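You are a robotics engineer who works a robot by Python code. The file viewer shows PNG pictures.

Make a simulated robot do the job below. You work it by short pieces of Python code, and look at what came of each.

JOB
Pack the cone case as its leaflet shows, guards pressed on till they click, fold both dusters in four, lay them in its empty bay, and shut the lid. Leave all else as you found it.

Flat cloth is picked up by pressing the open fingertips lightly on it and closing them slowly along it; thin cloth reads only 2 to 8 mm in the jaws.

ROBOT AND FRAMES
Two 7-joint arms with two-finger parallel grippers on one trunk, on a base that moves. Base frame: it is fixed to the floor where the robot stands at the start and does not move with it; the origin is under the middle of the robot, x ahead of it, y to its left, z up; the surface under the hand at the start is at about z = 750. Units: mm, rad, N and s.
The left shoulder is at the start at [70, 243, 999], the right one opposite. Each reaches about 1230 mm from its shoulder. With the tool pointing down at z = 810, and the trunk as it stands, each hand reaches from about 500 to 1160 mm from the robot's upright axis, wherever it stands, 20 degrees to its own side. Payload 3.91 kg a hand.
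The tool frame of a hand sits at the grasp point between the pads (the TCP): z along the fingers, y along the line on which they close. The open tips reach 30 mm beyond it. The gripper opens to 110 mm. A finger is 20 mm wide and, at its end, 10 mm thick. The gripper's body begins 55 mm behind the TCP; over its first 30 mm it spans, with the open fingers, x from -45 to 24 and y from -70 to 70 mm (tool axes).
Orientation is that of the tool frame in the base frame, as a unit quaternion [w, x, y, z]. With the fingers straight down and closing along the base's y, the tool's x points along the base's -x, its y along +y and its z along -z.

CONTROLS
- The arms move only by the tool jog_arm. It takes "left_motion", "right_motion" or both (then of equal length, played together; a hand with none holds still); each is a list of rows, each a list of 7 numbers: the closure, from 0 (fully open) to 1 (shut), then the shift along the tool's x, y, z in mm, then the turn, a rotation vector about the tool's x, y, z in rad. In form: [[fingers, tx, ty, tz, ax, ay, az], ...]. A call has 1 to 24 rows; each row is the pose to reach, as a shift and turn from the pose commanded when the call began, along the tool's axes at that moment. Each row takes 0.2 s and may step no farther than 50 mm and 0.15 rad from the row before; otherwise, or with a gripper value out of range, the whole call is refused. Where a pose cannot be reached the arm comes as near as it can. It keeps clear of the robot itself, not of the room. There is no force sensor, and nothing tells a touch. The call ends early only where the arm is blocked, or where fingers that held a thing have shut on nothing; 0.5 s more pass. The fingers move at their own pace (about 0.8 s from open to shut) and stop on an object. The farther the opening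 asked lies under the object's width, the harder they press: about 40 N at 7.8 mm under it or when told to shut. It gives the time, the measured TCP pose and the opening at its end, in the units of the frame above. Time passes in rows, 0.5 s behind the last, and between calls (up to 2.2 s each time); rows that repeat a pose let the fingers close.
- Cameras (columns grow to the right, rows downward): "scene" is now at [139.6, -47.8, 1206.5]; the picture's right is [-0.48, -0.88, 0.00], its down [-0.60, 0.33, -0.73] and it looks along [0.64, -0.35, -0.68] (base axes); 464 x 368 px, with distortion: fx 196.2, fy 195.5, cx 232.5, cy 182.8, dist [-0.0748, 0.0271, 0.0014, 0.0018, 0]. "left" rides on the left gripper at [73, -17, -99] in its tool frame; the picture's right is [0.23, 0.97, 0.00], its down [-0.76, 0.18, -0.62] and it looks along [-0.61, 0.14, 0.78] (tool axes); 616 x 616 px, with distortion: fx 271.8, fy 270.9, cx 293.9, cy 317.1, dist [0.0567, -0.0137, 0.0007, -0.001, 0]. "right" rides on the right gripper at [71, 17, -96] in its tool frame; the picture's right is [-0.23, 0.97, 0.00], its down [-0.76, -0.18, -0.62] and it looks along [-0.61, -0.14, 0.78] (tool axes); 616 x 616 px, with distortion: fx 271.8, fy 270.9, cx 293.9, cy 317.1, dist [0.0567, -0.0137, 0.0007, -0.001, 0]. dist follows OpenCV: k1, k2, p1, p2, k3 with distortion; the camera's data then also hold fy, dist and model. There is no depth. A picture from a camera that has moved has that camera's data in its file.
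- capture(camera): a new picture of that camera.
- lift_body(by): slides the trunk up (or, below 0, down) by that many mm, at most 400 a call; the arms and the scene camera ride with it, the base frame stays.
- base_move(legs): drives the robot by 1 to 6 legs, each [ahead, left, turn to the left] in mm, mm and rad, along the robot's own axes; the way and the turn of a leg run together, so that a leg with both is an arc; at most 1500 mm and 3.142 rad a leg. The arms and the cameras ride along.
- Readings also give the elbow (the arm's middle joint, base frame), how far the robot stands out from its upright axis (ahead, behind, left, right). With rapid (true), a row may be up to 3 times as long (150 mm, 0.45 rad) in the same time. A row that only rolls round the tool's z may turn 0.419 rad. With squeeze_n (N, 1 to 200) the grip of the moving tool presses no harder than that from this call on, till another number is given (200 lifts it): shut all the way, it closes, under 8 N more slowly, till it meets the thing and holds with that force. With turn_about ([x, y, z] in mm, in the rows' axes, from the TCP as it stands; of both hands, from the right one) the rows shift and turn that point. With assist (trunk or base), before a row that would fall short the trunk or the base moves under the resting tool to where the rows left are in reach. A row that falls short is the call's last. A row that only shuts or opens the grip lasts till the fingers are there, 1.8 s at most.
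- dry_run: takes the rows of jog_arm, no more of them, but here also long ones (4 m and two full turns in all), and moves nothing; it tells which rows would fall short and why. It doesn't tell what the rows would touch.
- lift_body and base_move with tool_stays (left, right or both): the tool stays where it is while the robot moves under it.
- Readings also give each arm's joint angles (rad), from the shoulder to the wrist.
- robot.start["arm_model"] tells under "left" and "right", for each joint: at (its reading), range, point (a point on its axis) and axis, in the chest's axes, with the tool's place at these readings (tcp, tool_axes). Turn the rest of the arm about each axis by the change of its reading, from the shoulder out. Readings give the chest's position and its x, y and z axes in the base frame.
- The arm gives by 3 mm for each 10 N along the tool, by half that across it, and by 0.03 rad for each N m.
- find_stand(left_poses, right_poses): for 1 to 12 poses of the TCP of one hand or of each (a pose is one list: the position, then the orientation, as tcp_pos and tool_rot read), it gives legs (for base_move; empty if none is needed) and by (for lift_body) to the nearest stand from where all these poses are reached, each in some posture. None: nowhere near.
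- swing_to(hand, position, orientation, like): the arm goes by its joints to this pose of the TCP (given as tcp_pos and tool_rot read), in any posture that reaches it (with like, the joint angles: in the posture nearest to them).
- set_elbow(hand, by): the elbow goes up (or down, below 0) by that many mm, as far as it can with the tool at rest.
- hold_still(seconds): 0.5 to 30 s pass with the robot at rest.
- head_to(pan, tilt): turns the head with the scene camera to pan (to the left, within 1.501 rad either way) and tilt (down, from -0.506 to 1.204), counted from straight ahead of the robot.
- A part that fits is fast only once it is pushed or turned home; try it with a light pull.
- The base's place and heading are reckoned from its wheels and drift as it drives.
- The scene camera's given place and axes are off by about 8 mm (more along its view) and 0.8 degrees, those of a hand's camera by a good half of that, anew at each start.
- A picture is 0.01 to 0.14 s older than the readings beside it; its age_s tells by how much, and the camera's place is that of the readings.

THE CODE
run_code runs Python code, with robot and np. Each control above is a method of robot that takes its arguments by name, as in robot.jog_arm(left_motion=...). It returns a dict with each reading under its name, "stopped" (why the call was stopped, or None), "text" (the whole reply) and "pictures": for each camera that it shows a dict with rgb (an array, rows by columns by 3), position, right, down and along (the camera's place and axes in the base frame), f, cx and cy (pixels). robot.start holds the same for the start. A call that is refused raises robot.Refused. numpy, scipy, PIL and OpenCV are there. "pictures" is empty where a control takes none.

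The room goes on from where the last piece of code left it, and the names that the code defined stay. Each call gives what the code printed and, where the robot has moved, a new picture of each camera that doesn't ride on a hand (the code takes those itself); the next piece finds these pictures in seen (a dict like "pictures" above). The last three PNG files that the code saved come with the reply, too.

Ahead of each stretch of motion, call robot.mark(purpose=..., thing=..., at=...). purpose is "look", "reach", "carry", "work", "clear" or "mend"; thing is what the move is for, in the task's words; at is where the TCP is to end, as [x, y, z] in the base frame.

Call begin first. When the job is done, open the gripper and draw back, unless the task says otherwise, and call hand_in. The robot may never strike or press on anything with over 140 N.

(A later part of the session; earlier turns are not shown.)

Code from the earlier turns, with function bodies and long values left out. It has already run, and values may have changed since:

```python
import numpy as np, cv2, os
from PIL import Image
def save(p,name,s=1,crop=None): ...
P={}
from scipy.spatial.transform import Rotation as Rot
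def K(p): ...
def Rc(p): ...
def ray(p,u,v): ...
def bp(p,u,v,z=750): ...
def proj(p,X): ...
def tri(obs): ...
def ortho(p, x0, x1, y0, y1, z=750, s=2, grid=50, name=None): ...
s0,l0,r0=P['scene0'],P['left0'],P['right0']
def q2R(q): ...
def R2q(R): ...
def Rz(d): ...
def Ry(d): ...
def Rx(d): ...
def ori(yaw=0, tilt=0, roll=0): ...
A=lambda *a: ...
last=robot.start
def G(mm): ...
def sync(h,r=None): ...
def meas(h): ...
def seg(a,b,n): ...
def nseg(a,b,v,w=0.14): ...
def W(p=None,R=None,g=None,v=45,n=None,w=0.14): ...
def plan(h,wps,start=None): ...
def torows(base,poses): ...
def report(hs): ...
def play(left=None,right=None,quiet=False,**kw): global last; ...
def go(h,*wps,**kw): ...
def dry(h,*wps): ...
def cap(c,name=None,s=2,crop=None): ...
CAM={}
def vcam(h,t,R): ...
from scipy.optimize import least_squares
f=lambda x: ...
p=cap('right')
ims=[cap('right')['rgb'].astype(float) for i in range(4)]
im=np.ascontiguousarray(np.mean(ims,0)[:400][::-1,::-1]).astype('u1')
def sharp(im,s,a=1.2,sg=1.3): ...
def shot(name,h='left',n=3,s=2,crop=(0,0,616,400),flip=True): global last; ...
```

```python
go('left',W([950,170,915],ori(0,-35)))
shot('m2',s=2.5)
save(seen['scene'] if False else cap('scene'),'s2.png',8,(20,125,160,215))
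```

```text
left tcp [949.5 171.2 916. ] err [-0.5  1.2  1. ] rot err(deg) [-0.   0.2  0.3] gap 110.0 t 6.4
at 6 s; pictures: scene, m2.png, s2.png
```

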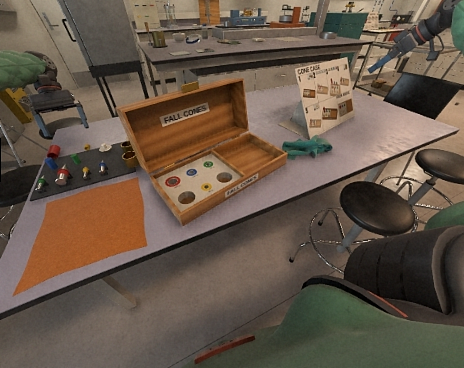

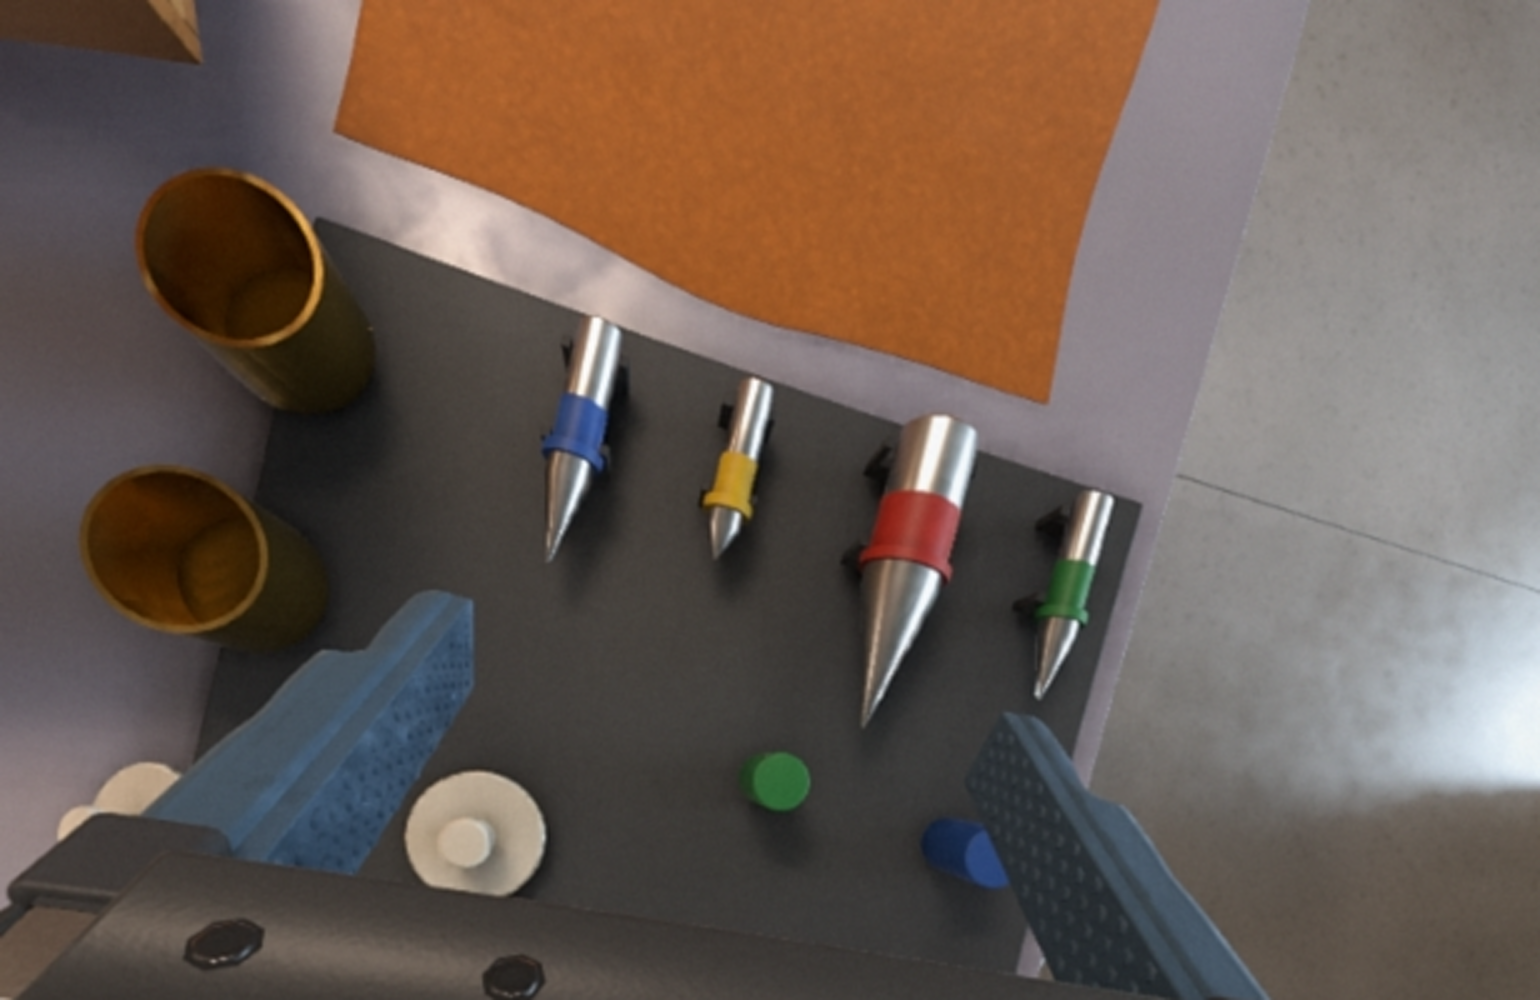

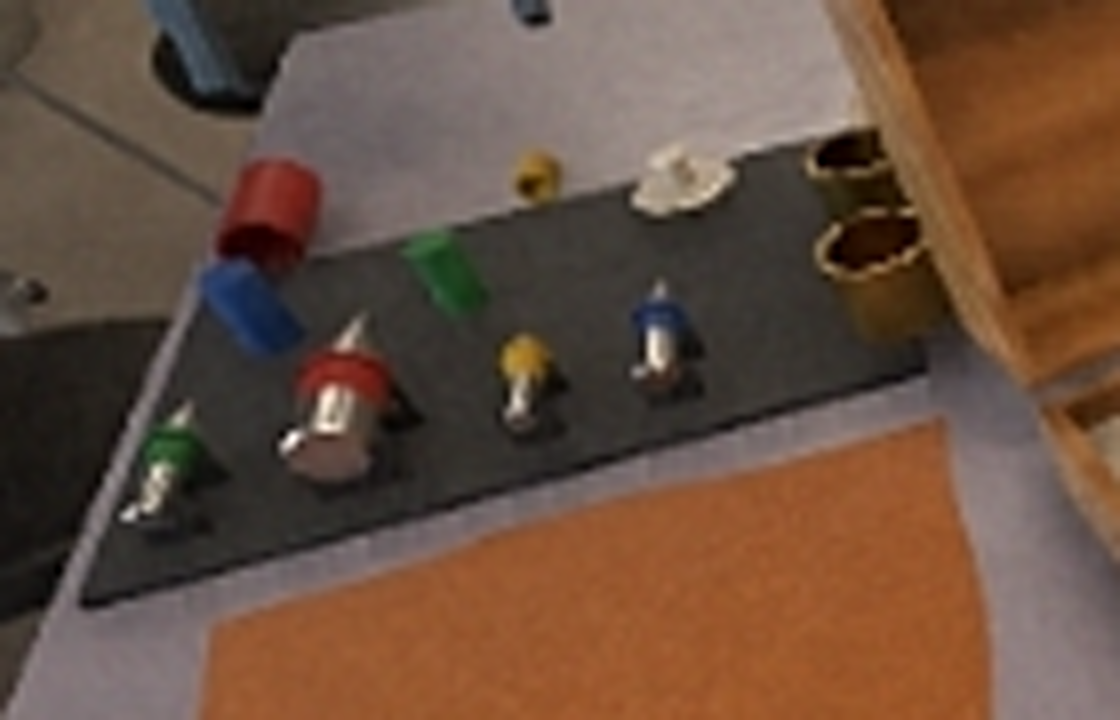

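```python
l0['tcp'],l0['R'],l0['hand'],l0['name']=A(robot.start['left_tcp_pos']),q2R(robot.start['left_tool_rot']),'left','left0'
for n in ['left0','m1','m2']:
    p=P[n];print(n,p['R'].T@(p['position']-p['tcp']),np.degrees(Rot.from_matrix((p['R'].T@Rc(p)).T@CAM['left'][1]).as_rotvec())*10)
ims=[ortho(P[n],600,1020,-60,360,752,1.25,50) for n in ['left0','m1','m2']]
Image.fromarray(np.hstack(ims)).save('a.png')
def pt(n,u,v,s=2.5,o=(0,0)): return (P[n],(u+.5)/s-.5+o[0],(v+.5)/s-.5+o[1])
T={'btip':[pt('m1',569,756),pt('m2',549,561),pt('left0',636,739,2)],
'ytip':[pt('m1',697,749),pt('m2',716,558),pt('left0',711,737,2)],
'rtip':[pt('m1',803,867),pt('m2',863,727)],
'gtip':[pt('m1',944,841),pt('m2',1038,698)],
'c1':[pt('m1',352,366),pt('m2',334,131),pt('left0',543,547,2)],
'c2':[pt('m1',1007,581),pt('m2',1049,403),pt('left0',918,646,2)],
'mat1':[pt('m1',358,463),pt('m2',318,218),pt('left0',536,593,2)],
'mat2':[pt('m1',1072,673),pt('m2',1142,504)],
'gg':[pt('m1',737,908),pt('m2',779,782)]}
for k,v in T.items(): print(k,tri(v))
```

```text
left0 [ 72.7 -16.3 -99. ] [-0. -0.  0.]
m1 [ 72.9 -16.3 -98.8] [ 0.6  0.1 -0.4]
m2 [ 73.2 -16.2 -99. ] [ 1.3  0.7 -0.6]
btip (array([888.6, 109.5, 782.7]), [0.6, 0.3, 0.4])
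ytip (array([873.4, 168. , 781.4]), [0.9, 0.5, 0.6])
rtip (array([924.5, 234.4, 788.7]), [0.9, 0.9])
gtip (array([898.6, 305.5, 780.4]), [1.0, 1.0])
c1 (array([751.2,   6.8, 751. ]), [1.0, 0.7, 0.4])
c2 (array([770.5, 297.1, 751.8]), [0.5, 1.2, 1.2])
mat1 (array([785.1,   8.7, 756.6]), [0.2, 0.3, 0.1])
mat2 (array([804.4, 344.9, 756.7]), [0.3, 0.3])
gg (array([950.8, 204.8, 797.6]), [0.7, 0.7])
at 6 s; pictures: a.png
```

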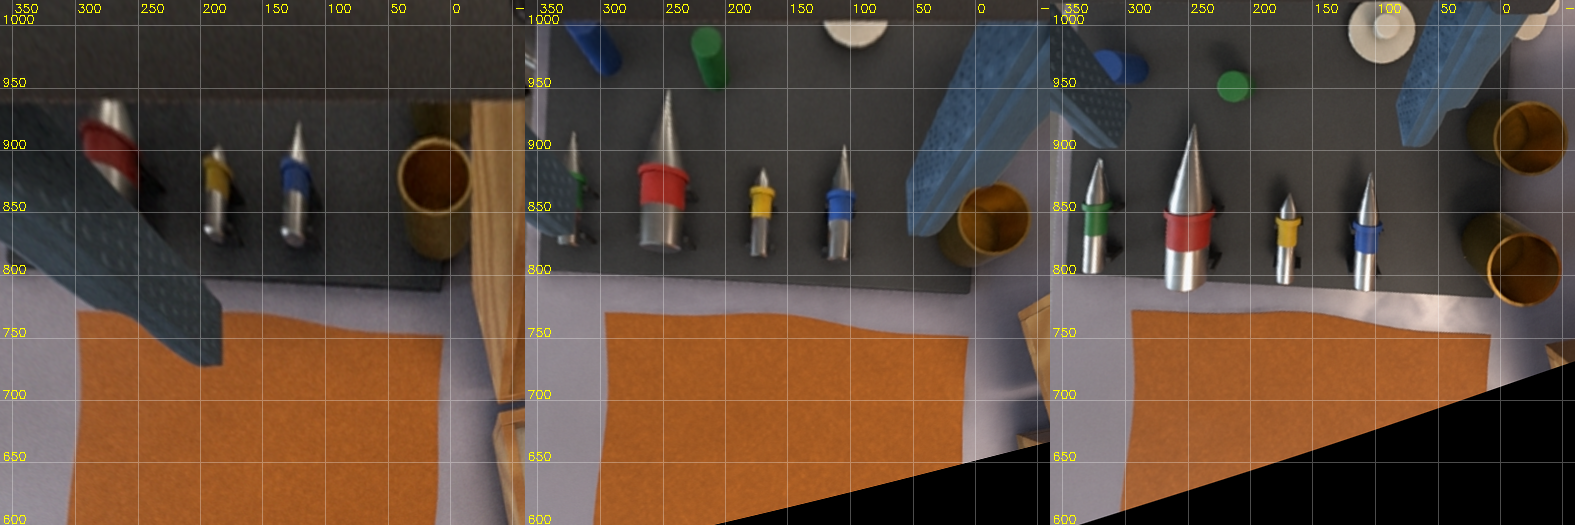

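```python
def draw(p,name,crop,s,pts=(),lines=(),sh=0):
    im=p['rgb'][crop[1]:crop[3],crop[0]:crop[2]]
    im=sharp(im,s,sh) if sh else cv2.resize(im,None,fx=s,fy=s,interpolation=cv2.INTER_CUBIC)
    im=np.ascontiguousarray(im)
    f=lambda X:((proj(p,X)-crop[:2]+.5)*s-.5)
    for X in pts:
        u,v=f(X)[0];cv2.circle(im,(int(round(u)),int(round(v))),3,(255,0,255),-1)
    for L in lines:
        cv2.polylines(im,[(f(L)*16).round().astype('i4')],False,(0,255,255),1,cv2.LINE_AA,4)
    if name: Image.fromarray(im).save(name)
    return im
def tl(p,X): return np.atleast_2d(A(X))@p['R'].T+p['tcp']
def fingers(p,gap):
    return [tl(p,[[10,s*gap/2,-30],[10,s*gap/2,30],[-10,s*gap/2,30],[-10,s*gap/2,-30]]) for s in(1,-1)]
p=P['m2']
a=draw(p,None,(110,220,210,340),7,lines=fingers(p,110));b=draw(p,None,(370,270,470,390),7,lines=fingers(p,110))
Image.fromarray(np.hstack([a,b])).save('a.png')
draw(p,'b.png',(205,115,465,300),6)
draw(P['m1'],'c.png',(205,220,425,355),7)
```

```text
at 6 s; pictures: a.png, b.png, c.png
```

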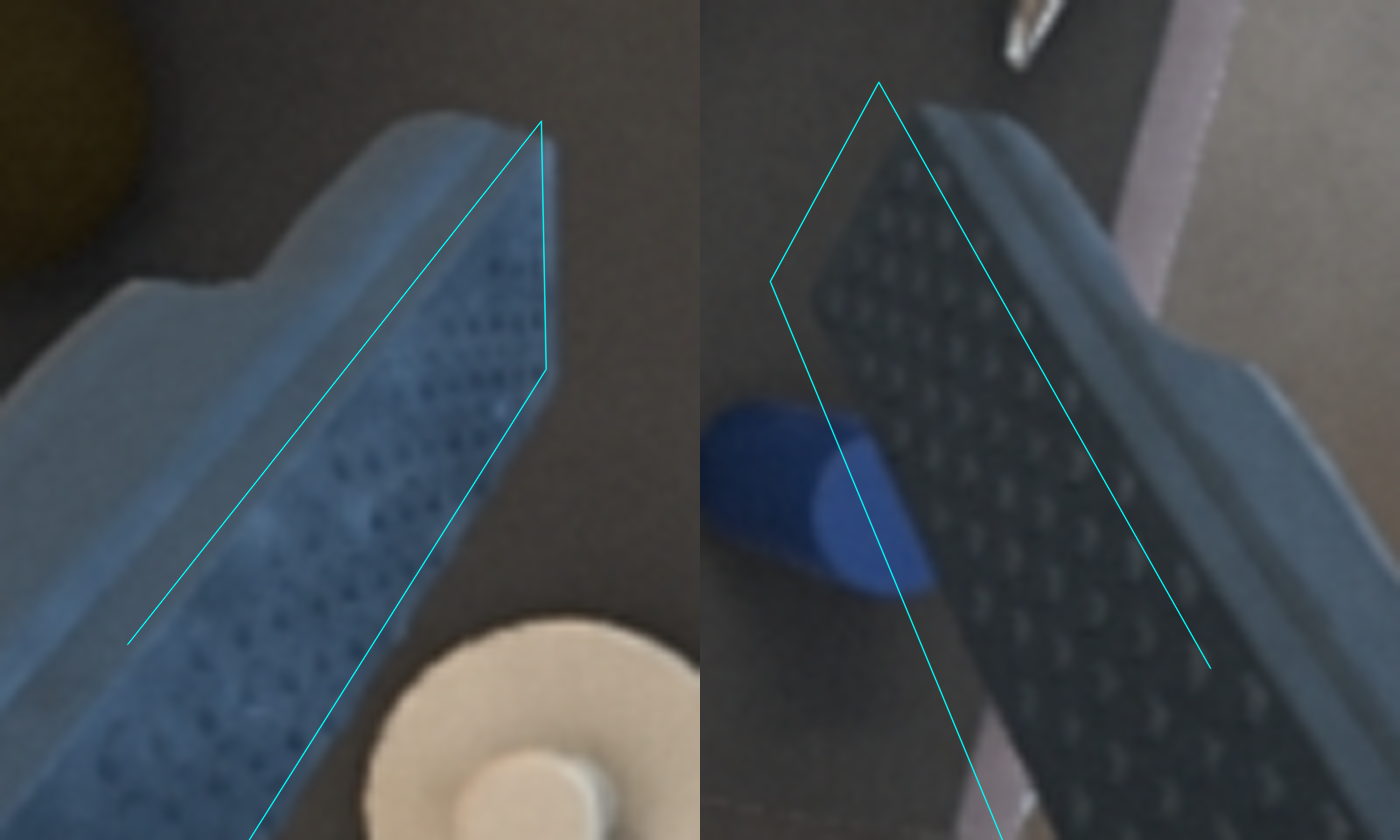

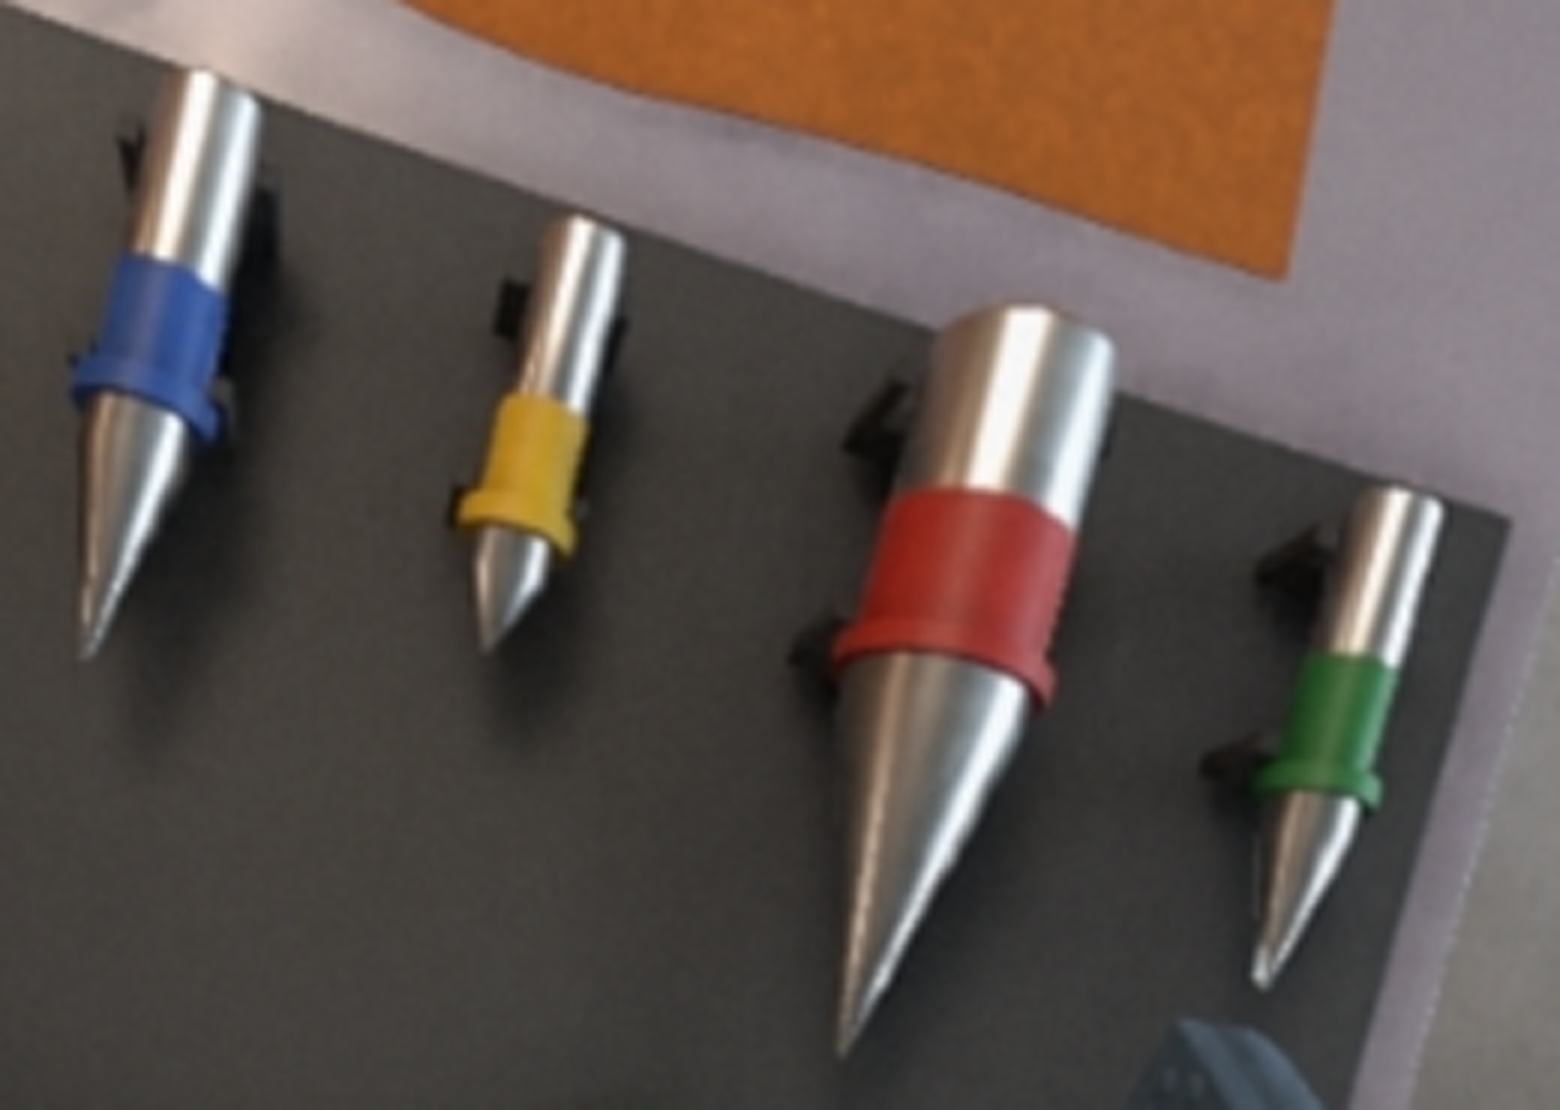

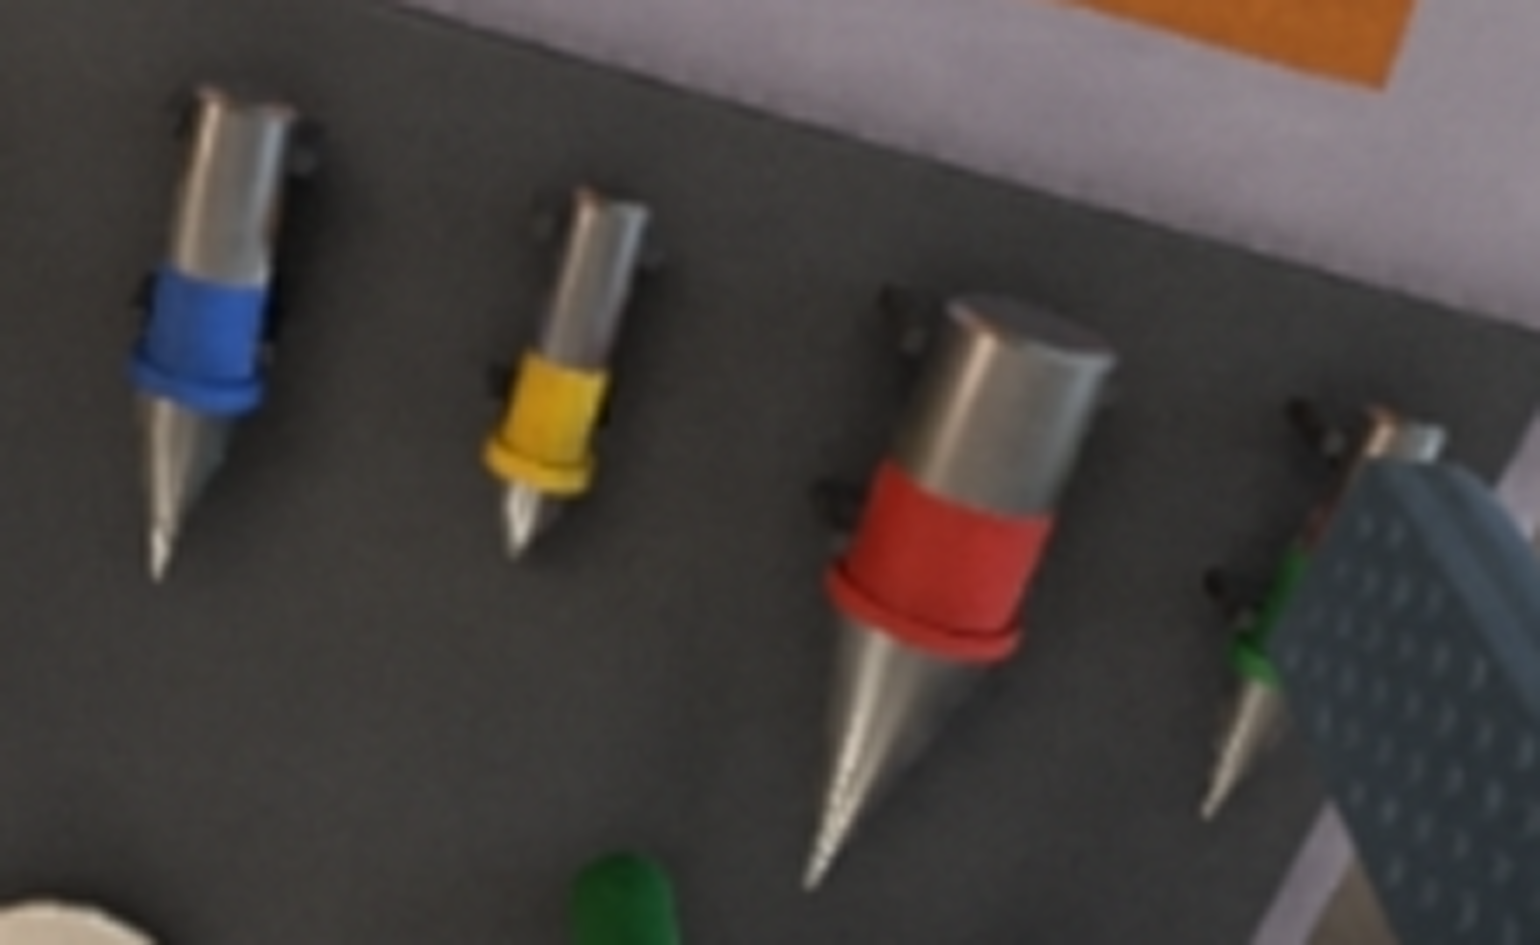

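```python
HE={'left':np.zeros(6),'right':np.zeros(6)}
def setmount(h):
    ps=[p for p in P.values() if p.get('hand')==h]
    t=np.mean([p['R'].T@(p.get('pos0',p['position'])-p['tcp']) for p in ps],0)
    R=Rot.from_matrix([p['R'].T@p.get('Rc0',Rc(p)) for p in ps]).mean().as_matrix()
    CAM[h]=(t,R)
def corr(p,he=None,d=None):
    if 'pos0' not in p:
        p['pos0']=A(p['position']);p['Rc0']=Rot.from_matrix(Rc(p)).as_matrix()
    he=HE[p['hand']] if he is None else he
    if d is not None: he=he+d
    q=dict(p);q['position']=p['pos0']+p['Rc0']@he[:3]
    q['right'],q['down'],q['along']=(p['Rc0']@Rot.from_rotvec(he[3:]).as_matrix()).T
    return q
def apply_he():
    for p in P.values():
        if 'hand' in p: p.update(corr(p))
def toolcam(h,he=None):
    he=HE[h] if he is None else he
    q=dict(l0);q['position']=CAM[h][0]+CAM[h][1]@he[:3]
    q['right'],q['down'],q['along']=(CAM[h][1]@Rot.from_rotvec(he[3:]).as_matrix()).T;return q
def fproj(p,X):
    C=(np.atleast_2d(X)-p['position'])@Rc(p)
    a=C[:,0]/C[:,2];b=C[:,1]/C[:,2];r2=a*a+b*b;k1,k2,p1,p2,k3=p['dist'];f=1+k1*r2+k2*r2*r2
    return np.c_[(a*f+2*p1*a*b+p2*(r2+2*a*a))*p['f']+p['cx'],(b*f+p1*(r2+2*b*b)+2*p2*a*b)*p['fy']+p['cy']]
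def match_plane(names,pts,z,half=14,srch=6,s=2,thr=.6):
    out=[]
    for x,y in pts:
        def o(n,hh):
            im=ortho(P[n],x-hh,x+hh,y-hh,y+hh,z,s,0).astype('f4').mean(2)
            return cv2.GaussianBlur(im,(0,0),1.2)-cv2.GaussianBlur(im,(0,0),8)
        def vis(n):
            uv=fproj(P[n],A([[x+a*half,y+b*half,z] for a in(-1,1) for b in(-1,1)]));return (uv>2).all() and (uv[:,0]<613).all() and (uv[:,1]<340).all()
        ns=[n for n in names if vis(n)]
        if len(ns)<2: continue
        t=o(ns[0],half);ob=[(ns[0],*fproj(P[ns[0]],A(x,y,z))[0])]
        for n in ns[1:]:
            m=cv2.matchTemplate(o(n,half+srch),t,cv2.TM_CCOEFF_NORMED);i,j=np.unravel_index(m.argmax(),m.shape)
            if m[i,j]<thr or min(i,j)<1 or max(i,j)>m.shape[0]-2: continue
            di=.5*(m[i-1,j]-m[i+1,j])/(m[i-1,j]-2*m[i,j]+m[i+1,j]);dj=.5*(m[i,j-1]-m[i,j+1])/(m[i,j-1]-2*m[i,j]+m[i,j+1])
            ob.append((n,*fproj(P[n],A(x-((i+di)/s-srch),y-((j+dj)/s-srch),z))[0]))
        if len(ob)>1: out.append(ob)
    return out
setmount('left')
TR=[[(o[0]['name'],o[1],o[2]) for o in v] for v in T.values()]
tr=match_plane(['m1','m2','left0'],[(x,y) for x in range(520,740,35) for y in range(40,280,40)],751,thr=.55)
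print(len(tr),[len(t) for t in tr])
TR+=tr
z7=lambda u,v,o:((u+.5)/7-.5+o[0],(v+.5)/7-.5+o[1])
FO={'left':[(110,-1,1,z7(554,143,(110,220))),(110,-1,-1,z7(557,385,(110,220))),(110,1,1,z7(218,105,(370,270))),(110,1,-1,z7(110,302,(370,270)))],'right':[]}
def ba(h,TR,verbose=True,sp=.5,sr=.001):
    names=sorted({o[0] for t in TR for o in t})
    X0=np.array([tri([(P[n],u,v) for n,u,v in t])[0] for t in TR])
    idx={n:[(i,u,v) for i,t in enumerate(TR) for m,u,v in t if m==n] for n in names}
    idx={n:(np.array([a[0] for a in v]),np.array([a[1:] for a in v])) for n,v in idx.items()}
    def res(x):
        he=x[:6];fp=x[6:9];D=x[9:9+6*len(names)].reshape(-1,6);X=x[9+6*len(names):].reshape(-1,3)
        r=[he[:3]/3,he[3:]/.006,fp/A(.3,.3,.3),(D[:,:3]/sp).ravel(),(D[:,3:]/sr).ravel()]
        tc=toolcam(h,he)
        for gap,sy,sx,uv in FO[h]:
            r.append((fproj(tc,A(sx*(10+fp[0]),sy*(gap/2+fp[1]),30+fp[2]))[0]-uv)/.4)
        for n,d in zip(names,D):
            e=((fproj(corr(P[n],he,d),X[idx[n][0]])-idx[n][1])/.4).ravel()
            r.append(np.sign(e)*np.sqrt(8*(np.sqrt(1+e*e/4)-1)))
        return np.concatenate(r)
    x0=np.r_[HE[h],np.zeros(3+6*len(names)),X0.ravel()]
    s=least_squares(res,x0,x_scale='jac');x=s.x
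    sd=np.sqrt(np.diag(np.linalg.pinv(s.jac.T@s.jac)))
    if verbose:
        print('he',np.round(x[:3],2).tolist(),np.round(np.degrees(x[3:6]),2).tolist(),'sd',np.round(sd[:3],2).tolist(),np.round(np.degrees(sd[3:6]),2).tolist(),'fp',np.round(x[6:9],2).tolist(),'rms',np.sqrt(np.mean(s.fun**2)))
        for n,d in zip(names,x[9:9+6*len(names)].reshape(-1,6)): print(n,d[:3],np.round(np.degrees(d[3:]),2).tolist())
    return x[:6],x[9+6*len(names):].reshape(-1,3)
he,X=ba('left',TR)
for k,x in zip(T,X): print(k,x)
print(X[len(T):,2])
```

```text
19 [2, 2, 2, 2, 2, 2, 3, 2, 2, 3, 3, 3, 3, 3, 3, 2, 3, 2, 2]
he [-1.53, -0.52, 2.46] [0.56, -0.17, 0.06] sd [0.53, 0.46, 0.81] [0.16, 0.18, 0.1] fp [-0.3, 0.21, -0.03] rms 0.3740001748237664
left0 [ 0.3 -0.1 -0. ] [0.0, 0.02, -0.02]
m1 [-0.1 -0.2  0.3] [0.01, -0.01, 0.03]
m2 [-0.1  0.1 -0.4] [0.01, -0.01, -0.03]
btip [886.1 106.4 778.8]
ytip [870.8 165.  777.5]
rtip [922.1 231.4 785.3]
gtip [896.2 302.  777.7]
c1 [748.3   4.  750. ]
c2 [768.2 293.5 749.6]
mat1 [782.2   5.9 755.5]
mat2 [802.4 340.7 755.9]
gg [948.7 202.  793.6]
[748.5 748.4 748.8 748.7 748.5 748.8 748.5 749.9 749.4 749.3 749.  749.
 749.1 750.  749.6 749.5 749.6 749.4 749.3]
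at 6 s; pictures: none, as the robot has not moved
```

```python
HE['left']=he;apply_he()
Image.fromarray(np.vstack([ortho(P[n],790,930,85,330,778,5.5,10) for n in ['m1','m2']])).save('a.png')
ortho(P['left0'],480,700,-270,-20,790,5,10,'b.png');
```

```text
at 6 s; pictures: a.png, b.png
```

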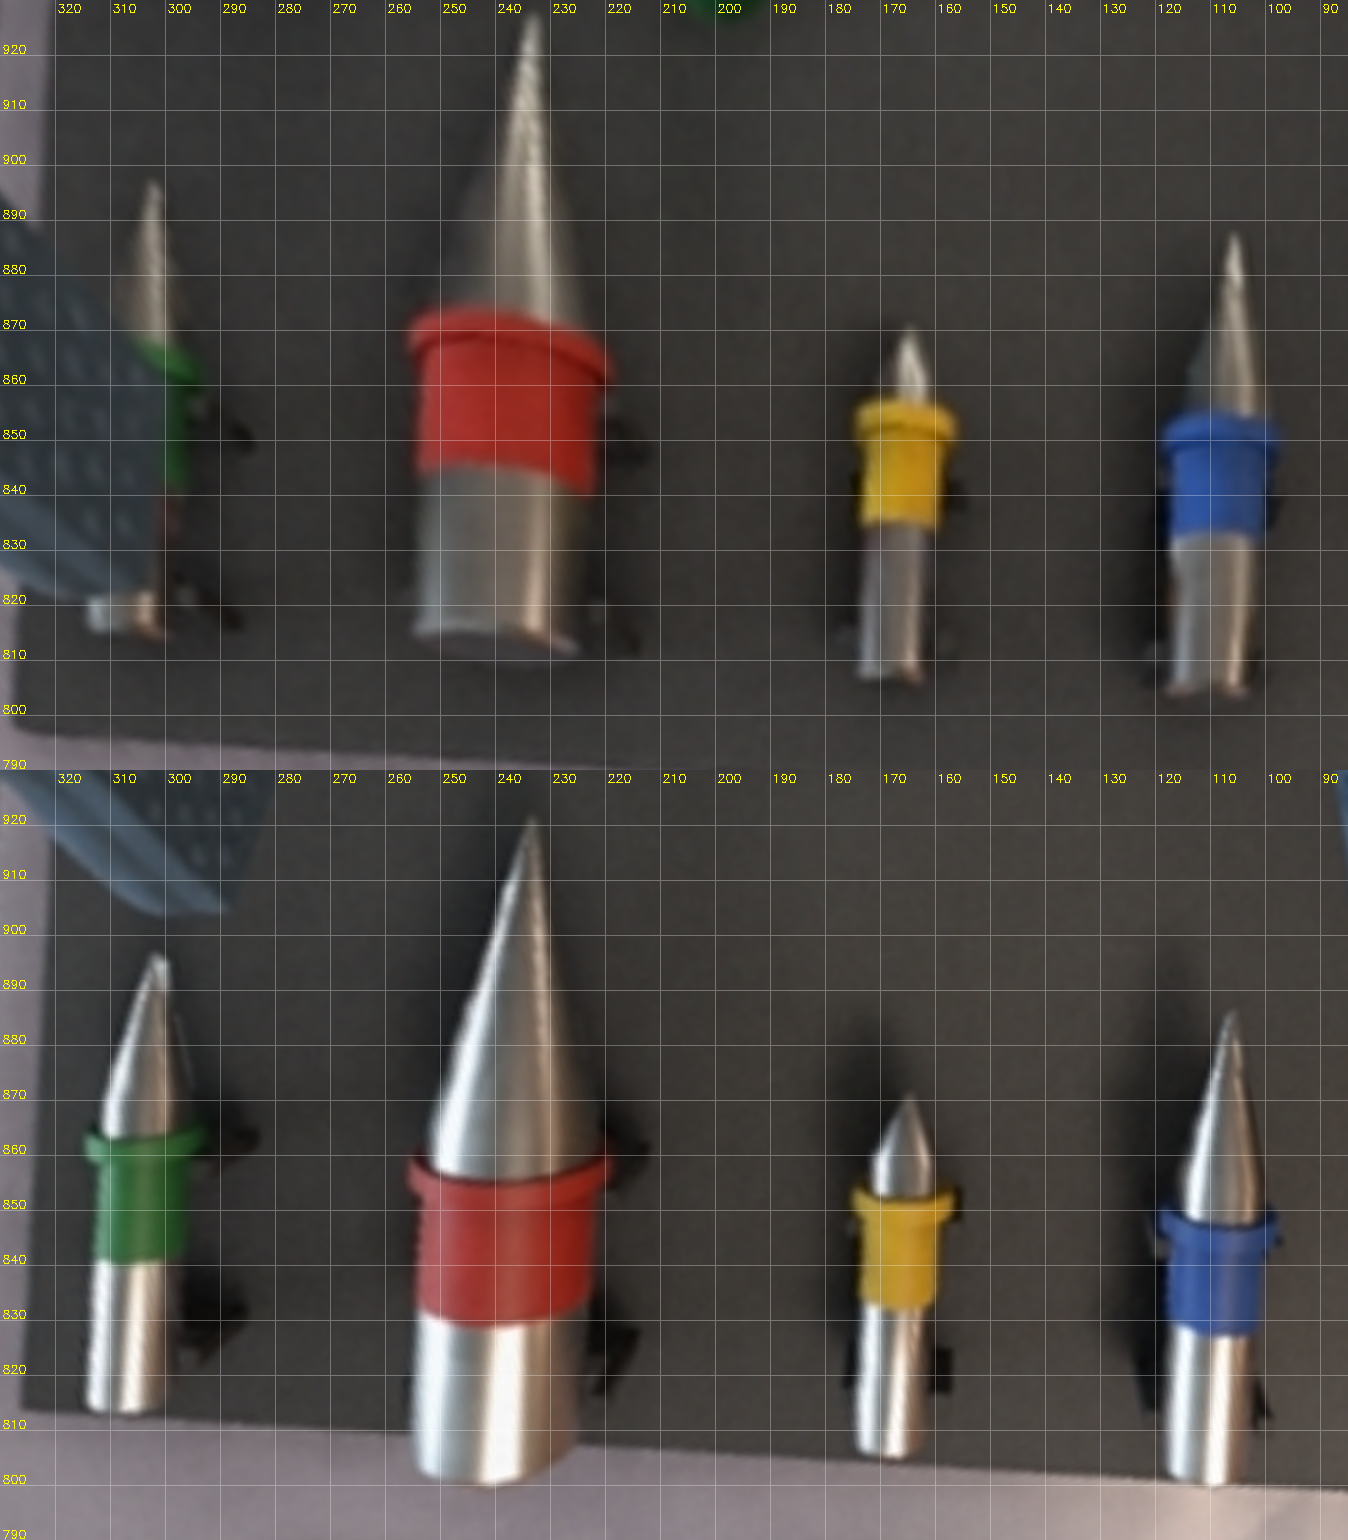

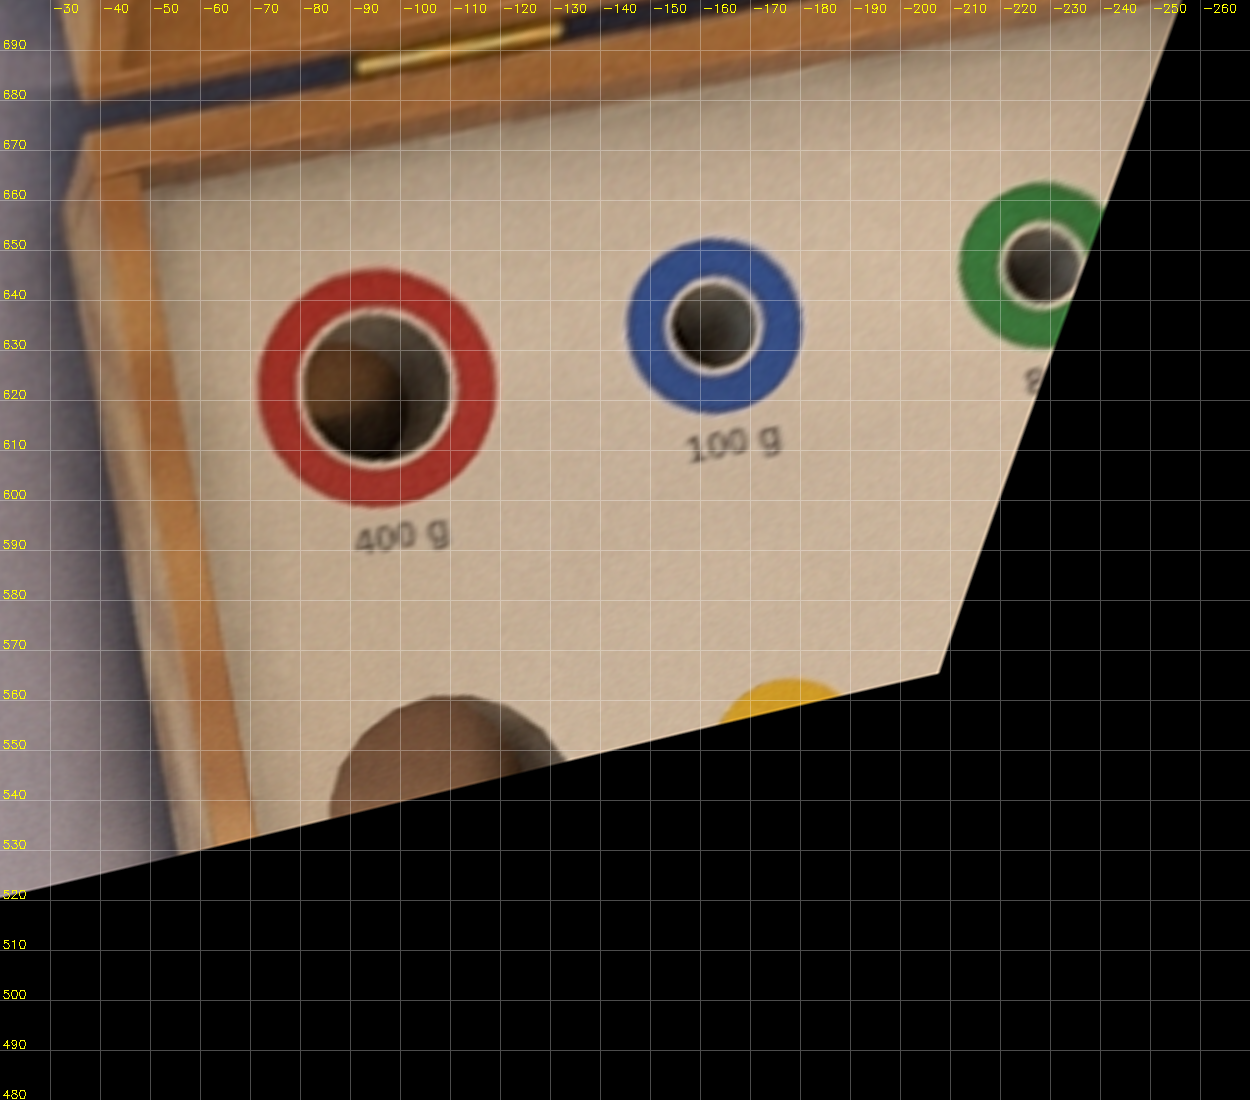

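```python
from scipy.ndimage import map_coordinates
def frame(d):
    d=d/np.linalg.norm(d);a=np.cross(d,[0,1,0.]) if abs(d[1])<.9 else np.cross(d,[1,0,0.]);a/=np.linalg.norm(a);return a,np.cross(d,a),d
def circ(c,r,d=(0,0,1),th=None):
    a,b,d=frame(A(d));th=np.linspace(0,2*np.pi,49) if th is None else th
    return A(c)+r*(np.outer(np.cos(th),a)+np.outer(np.sin(th),b))
def arc(p,c,r,d,a0,a1,n):
    # arc of circle, angles (deg) counted from the side facing the camera
    w=p['position']-c;w=w-d*(w@d);w/=np.linalg.norm(w);t=np.cross(d,w);th=np.radians(np.linspace(a0,a1,n))
    return c+r*(np.outer(np.cos(th),w)+np.outer(np.sin(th),t))
def sil(p,o,d,s0,s1,r0,r1,side,n):
    w=p['position']-o;h=w@d;w=w-d*h;D=np.linalg.norm(w);w/=D;t=np.cross(d,w)
    k=(r1-r0)/(s1-s0);c=np.clip((r0+k*(h-s0))/D,-1,1);e=c*w+side*np.sqrt(1-c*c)*t
    s=np.linspace(s0,s1,n);return o+np.outer(s,d)+np.outer(r0+k*(s-s0),e)
def feat(p):
    if '_f' not in p: p['_f']=cv2.GaussianBlur(p['rgb'].astype('f4'),(0,0),.6)
    return p['_f']
def search(p,X,rng,chroma=False,mask=None):
    uv=fproj(p,X);t=np.gradient(uv,axis=0);t/=np.linalg.norm(t,axis=1)[:,None]+1e-9;n=np.c_[-t[:,1],t[:,0]]
    ks=np.arange(-rng-.5,rng+.51,.125);Q=uv[:,None]+ks[None,:,None]*n[:,None];F=feat(p)
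    V=np.stack([map_coordinates(F[...,c],[Q[...,1],Q[...,0]],order=3 if 0 else 1,mode='nearest') for c in range(3)],-1)
    if chroma: V=V-V.mean(-1,keepdims=True)
    g=np.linalg.norm(V[:,8:]-V[:,:-8],axis=-1);kk=ks[4:-4];i=g.argmax(1);gm=g.max(1)
    w=np.clip(g-.7*gm[:,None],0,None)*(np.abs(kk[None]-kk[i][:,None])<1.3);k=(w*kk).sum(1)/(w.sum(1)+1e-9)
    ok=(i>0)&(i<len(kk)-1)&(gm>5)&(uv>1).all(1)&(uv<614).all(1)
    if mask is not None: ok&=mask(p,uv)
    return uv+k[:,None]*n,n,ok
def efit(model,x0,sig,pics,rngs=(4,3,2,1.5),mask=None,pts=None,verbose=True):
    # model(x,p)-> list of (points, chroma)
    x0=A(x0);x=x0.copy();sig=A(sig)
    for rng in rngs:
        ob=[[search(p,X,rng,ch,mask) for X,ch in model(x,p)] for p in pics]
        def res(y):
            r=[(y-x0)/sig]
            for p,o in zip(pics,ob):
                for (X,ch),(e,n,ok) in zip(model(y,p),o):
                    d=(((fproj(p,X)-e)*n).sum(1))[ok]/.35;r.append(np.sign(d)*np.sqrt(np.log1p(d*d)))
            if pts: r.append(pts(y))
            return np.concatenate(r)
        s=least_squares(res,x,x_scale=np.minimum(sig,1));x=s.x
    if verbose: print('fit',np.round(x,2).tolist(),'n',len(s.fun),'rms %.2f'%np.sqrt(np.mean(s.fun**2)))
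    return x
def show(model,x,pics,name,pad=12,size=750):
    ims=[]
    for p in pics:
        L=[X for X,ch in model(x,p)];uv=fproj(p,np.vstack(L));c=(uv.min(0)+uv.max(0))/2;h=int((uv.max(0)-uv.min(0)).max()/2+pad)
        c=np.clip(c.astype(int),h,np.array(p['rgb'].shape[1::-1])-h)
        ims.append(cv2.resize(draw(p,None,(c[0]-h,c[1]-h,c[0]+h,c[1]+h),size/(2*h),lines=L),(size,size)))
    Image.fromarray(np.hstack(ims)).save(name)
def dirv(yaw,pit): return A(np.cos(np.radians(yaw))*np.cos(np.radians(pit)),np.sin(np.radians(yaw))*np.cos(np.radians(pit)),np.sin(np.radians(pit)))
def cone_edges(p,o,d,sh):
    rs,rc,rr,s1,s2,s3,L=sh;E=[]
    h=(p['position']-o)@d
    for sd in(1,-1):
        E.append((sil(p,o,d,s1+2,s2-3,rc,rc,sd,10),True))
        E.append((sil(p,o,d,s2+1,s3-1,rr,rr,sd,3),True))
    E.append((arc(p,o+d*s1,rc if h<s1 else rc,d,-60,60,12),True))
    E.append((arc(p,o+d*s3,rr,d,-50,50,12),True))
    E.append((arc(p,o,rs,d,-50,50,10),False))
    return E
def cone_model(x,p): return cone_edges(p,x[:3],dirv(x[3],x[4]),x[5:12])
CO={'blue':[804,110.8,778.5,-3.4,0,8,8.5,10.5,27,44,48,82],'yellow':[807,168.5,777,-3.4,0,6.3,7,9,27,44,48,64],
'red':[810,238,785,-3.4,0,14,15,17,27,48,52,112],'green':[814.5,307,777.5,-3.4,0,7,7.7,10,27,44,48,82]}
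TIP={k:[o for o in T[k[0]+'tip']] for k in CO}
def fitcone(k,names,rngs=(3,2,1.5)):
    f=lambda y:np.concatenate([(fproj(P[p['name']],y[:3]+dirv(y[3],y[4])*y[11])[0]-(u,v))/.4 for p,u,v in TIP[k]])
    return efit(cone_model,CO[k],[3,3,3,1,1,.5,1,1,2,2,2,4],[P[n] for n in names],rngs,pts=f)
for k in ['blue','yellow','red']: CO[k]=fitcone(k,['m1','m2'])
show(cone_model,CO['blue'],[P['m1'],P['m2']],'a.png');show(cone_model,CO['red'],[P['m1'],P['m2']],'b.png')
c,_=tri([pt('m1',314,589),pt('m2',230,257),pt('left0',522,682,2)]);print('cup1',c,_)
cm=lambda x,p:[(circ(x[:3],x[3]),False)]
CUP1=efit(cm,[*c,22],[5,5,5,3],[P['m1'],P['m2']]);c=bp(*pt('m2',175,549),CUP1[2])
CUP2=efit(cm,[*c,CUP1[3]],[5,5,.01,.5],[P['m2']])
show(cm,CUP1,[P['m1'],P['m2']],'c.png',size=500)
```

```text
fit [803.1, 110.53, 776.83, -2.75, 1.13, 7.51, 8.46, 10.45, 27.78, 43.97, 48.06, 83.26] n 136 rms 0.71
fit [806.72, 168.46, 774.46, -3.15, 1.94, 5.88, 6.91, 9.14, 27.6, 44.0, 47.93, 64.38] n 136 rms 0.62
fit [810.79, 238.21, 782.91, -3.5, 1.26, 13.28, 14.74, 17.07, 27.7, 47.99, 52.86, 111.6] n 134 rms 0.60
cup1 [825.5   7.  799. ] [0.5, 0.3, 0.5]
fit [826.7, 8.21, 801.76, 23.21] n 82 rms 0.93
fit [913.77, 5.42, 801.76, 22.55] n 49 rms 0.43
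at 6 s; pictures: a.png, b.png, c.png
```

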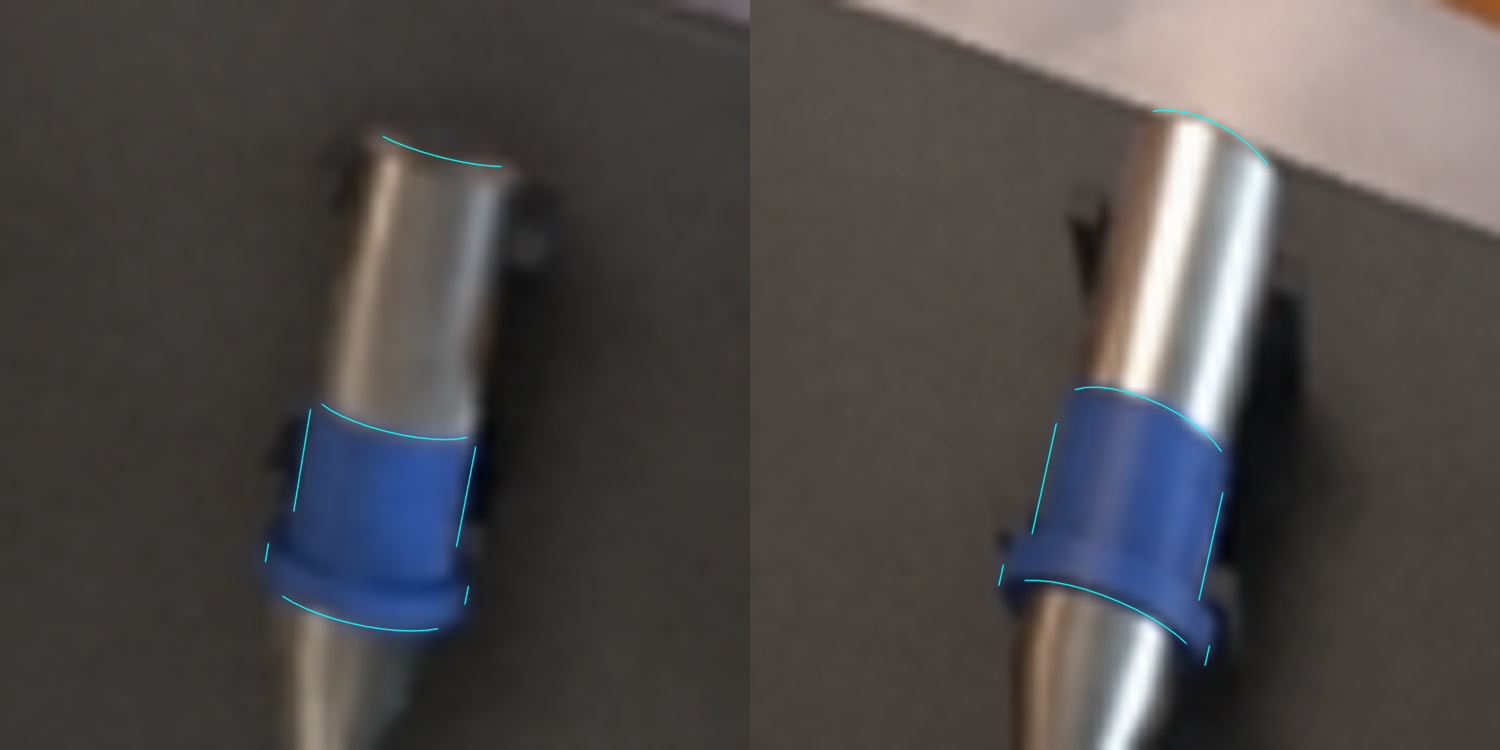

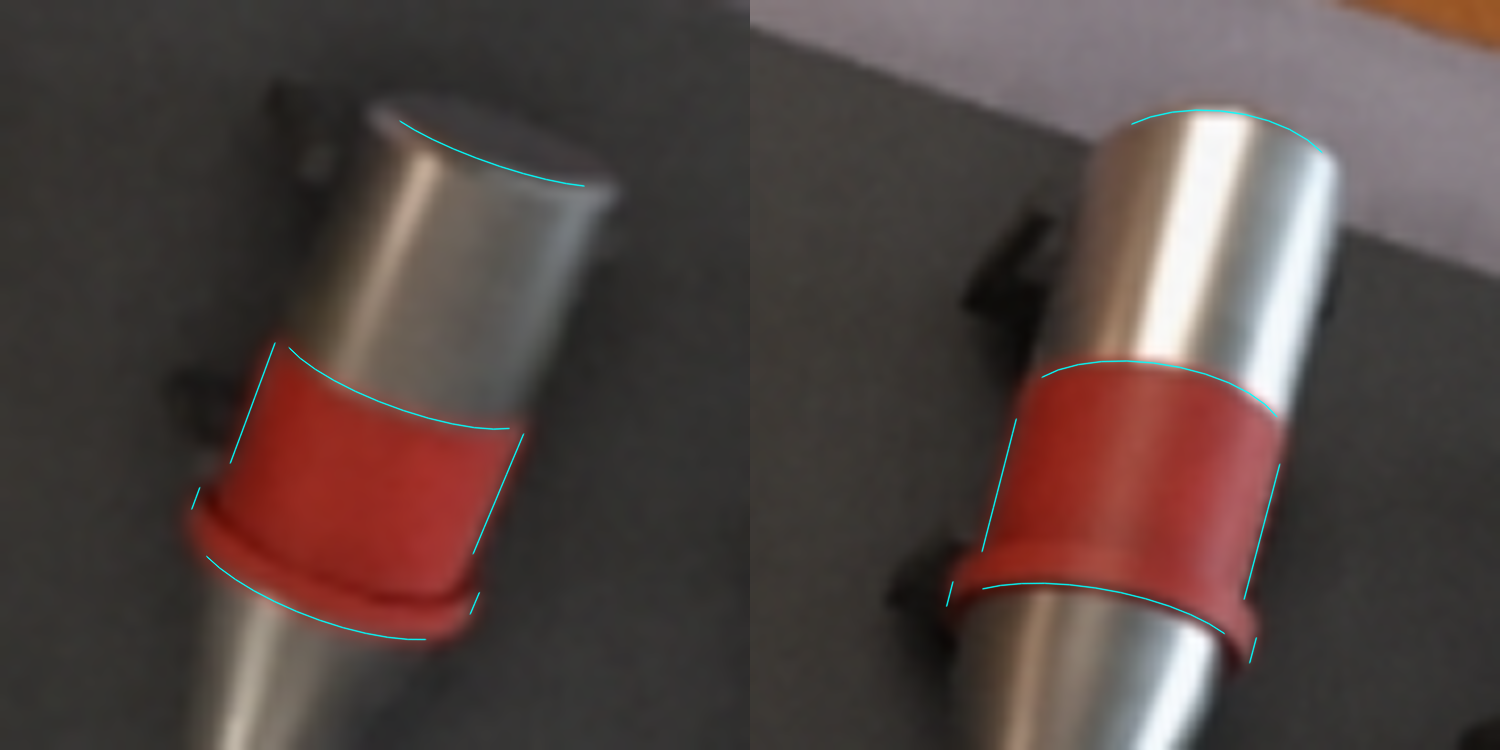

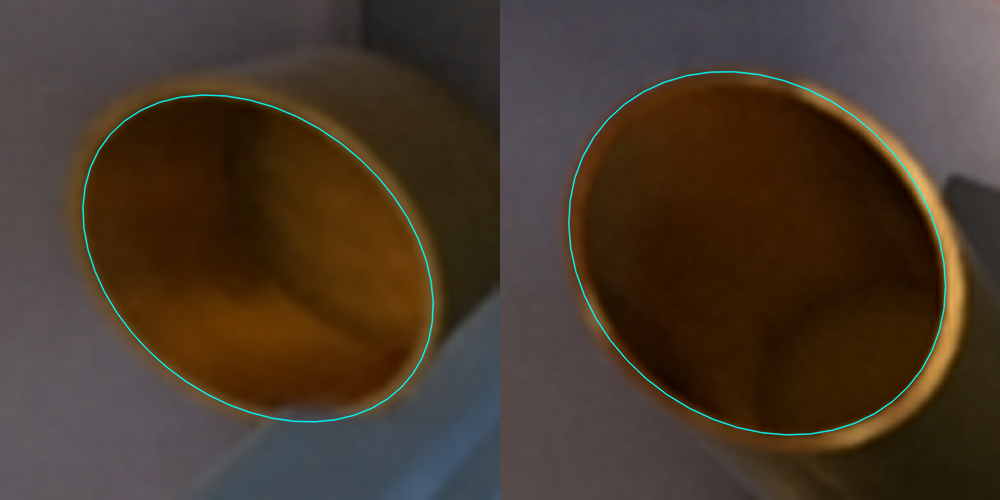

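```python
def cone_grasp(x,s=31,dip=7,t=-45):
    d=dirv(x[3],x[4]);R=ori(x[3],t+x[4]);tt=np.radians(-t)
    gp=A(-10+dip*np.sin(tt),0,30-dip*np.cos(tt))
    return x[:3]+d*s-R@gp,R,gp
tg,Rg,gp=cone_grasp(CO['blue']);print(tg)
pre=tg-Rg[:,2]*40
Ri=ori(0,45);ti=A(635,-163,815)-Ri@gp
dry('left',W(pre,Rg,G(42)),W(tg),W(tg+A(0,0,70)),W([680,110,900],ori(0,0)),W([570,-40,900],ori(0,35)),W(ti+A(0,0,40),Ri),W(ti))
robot.mark(purpose='reach',thing='blue cone',at=tg.tolist())
go('left',W(pre,Rg,G(42),v=35))
p=shot('b1',s=2.5)
```

```text
[847.8 108.4 799. ]
every row is in reach
left tcp [875.  107.6 828.8] err [-0.4  0.6  1. ] rot err(deg) [ 0.1  0.2 -0. ] gap 41.9 t 7.7
at 8 s; pictures: scene, b1.png
```

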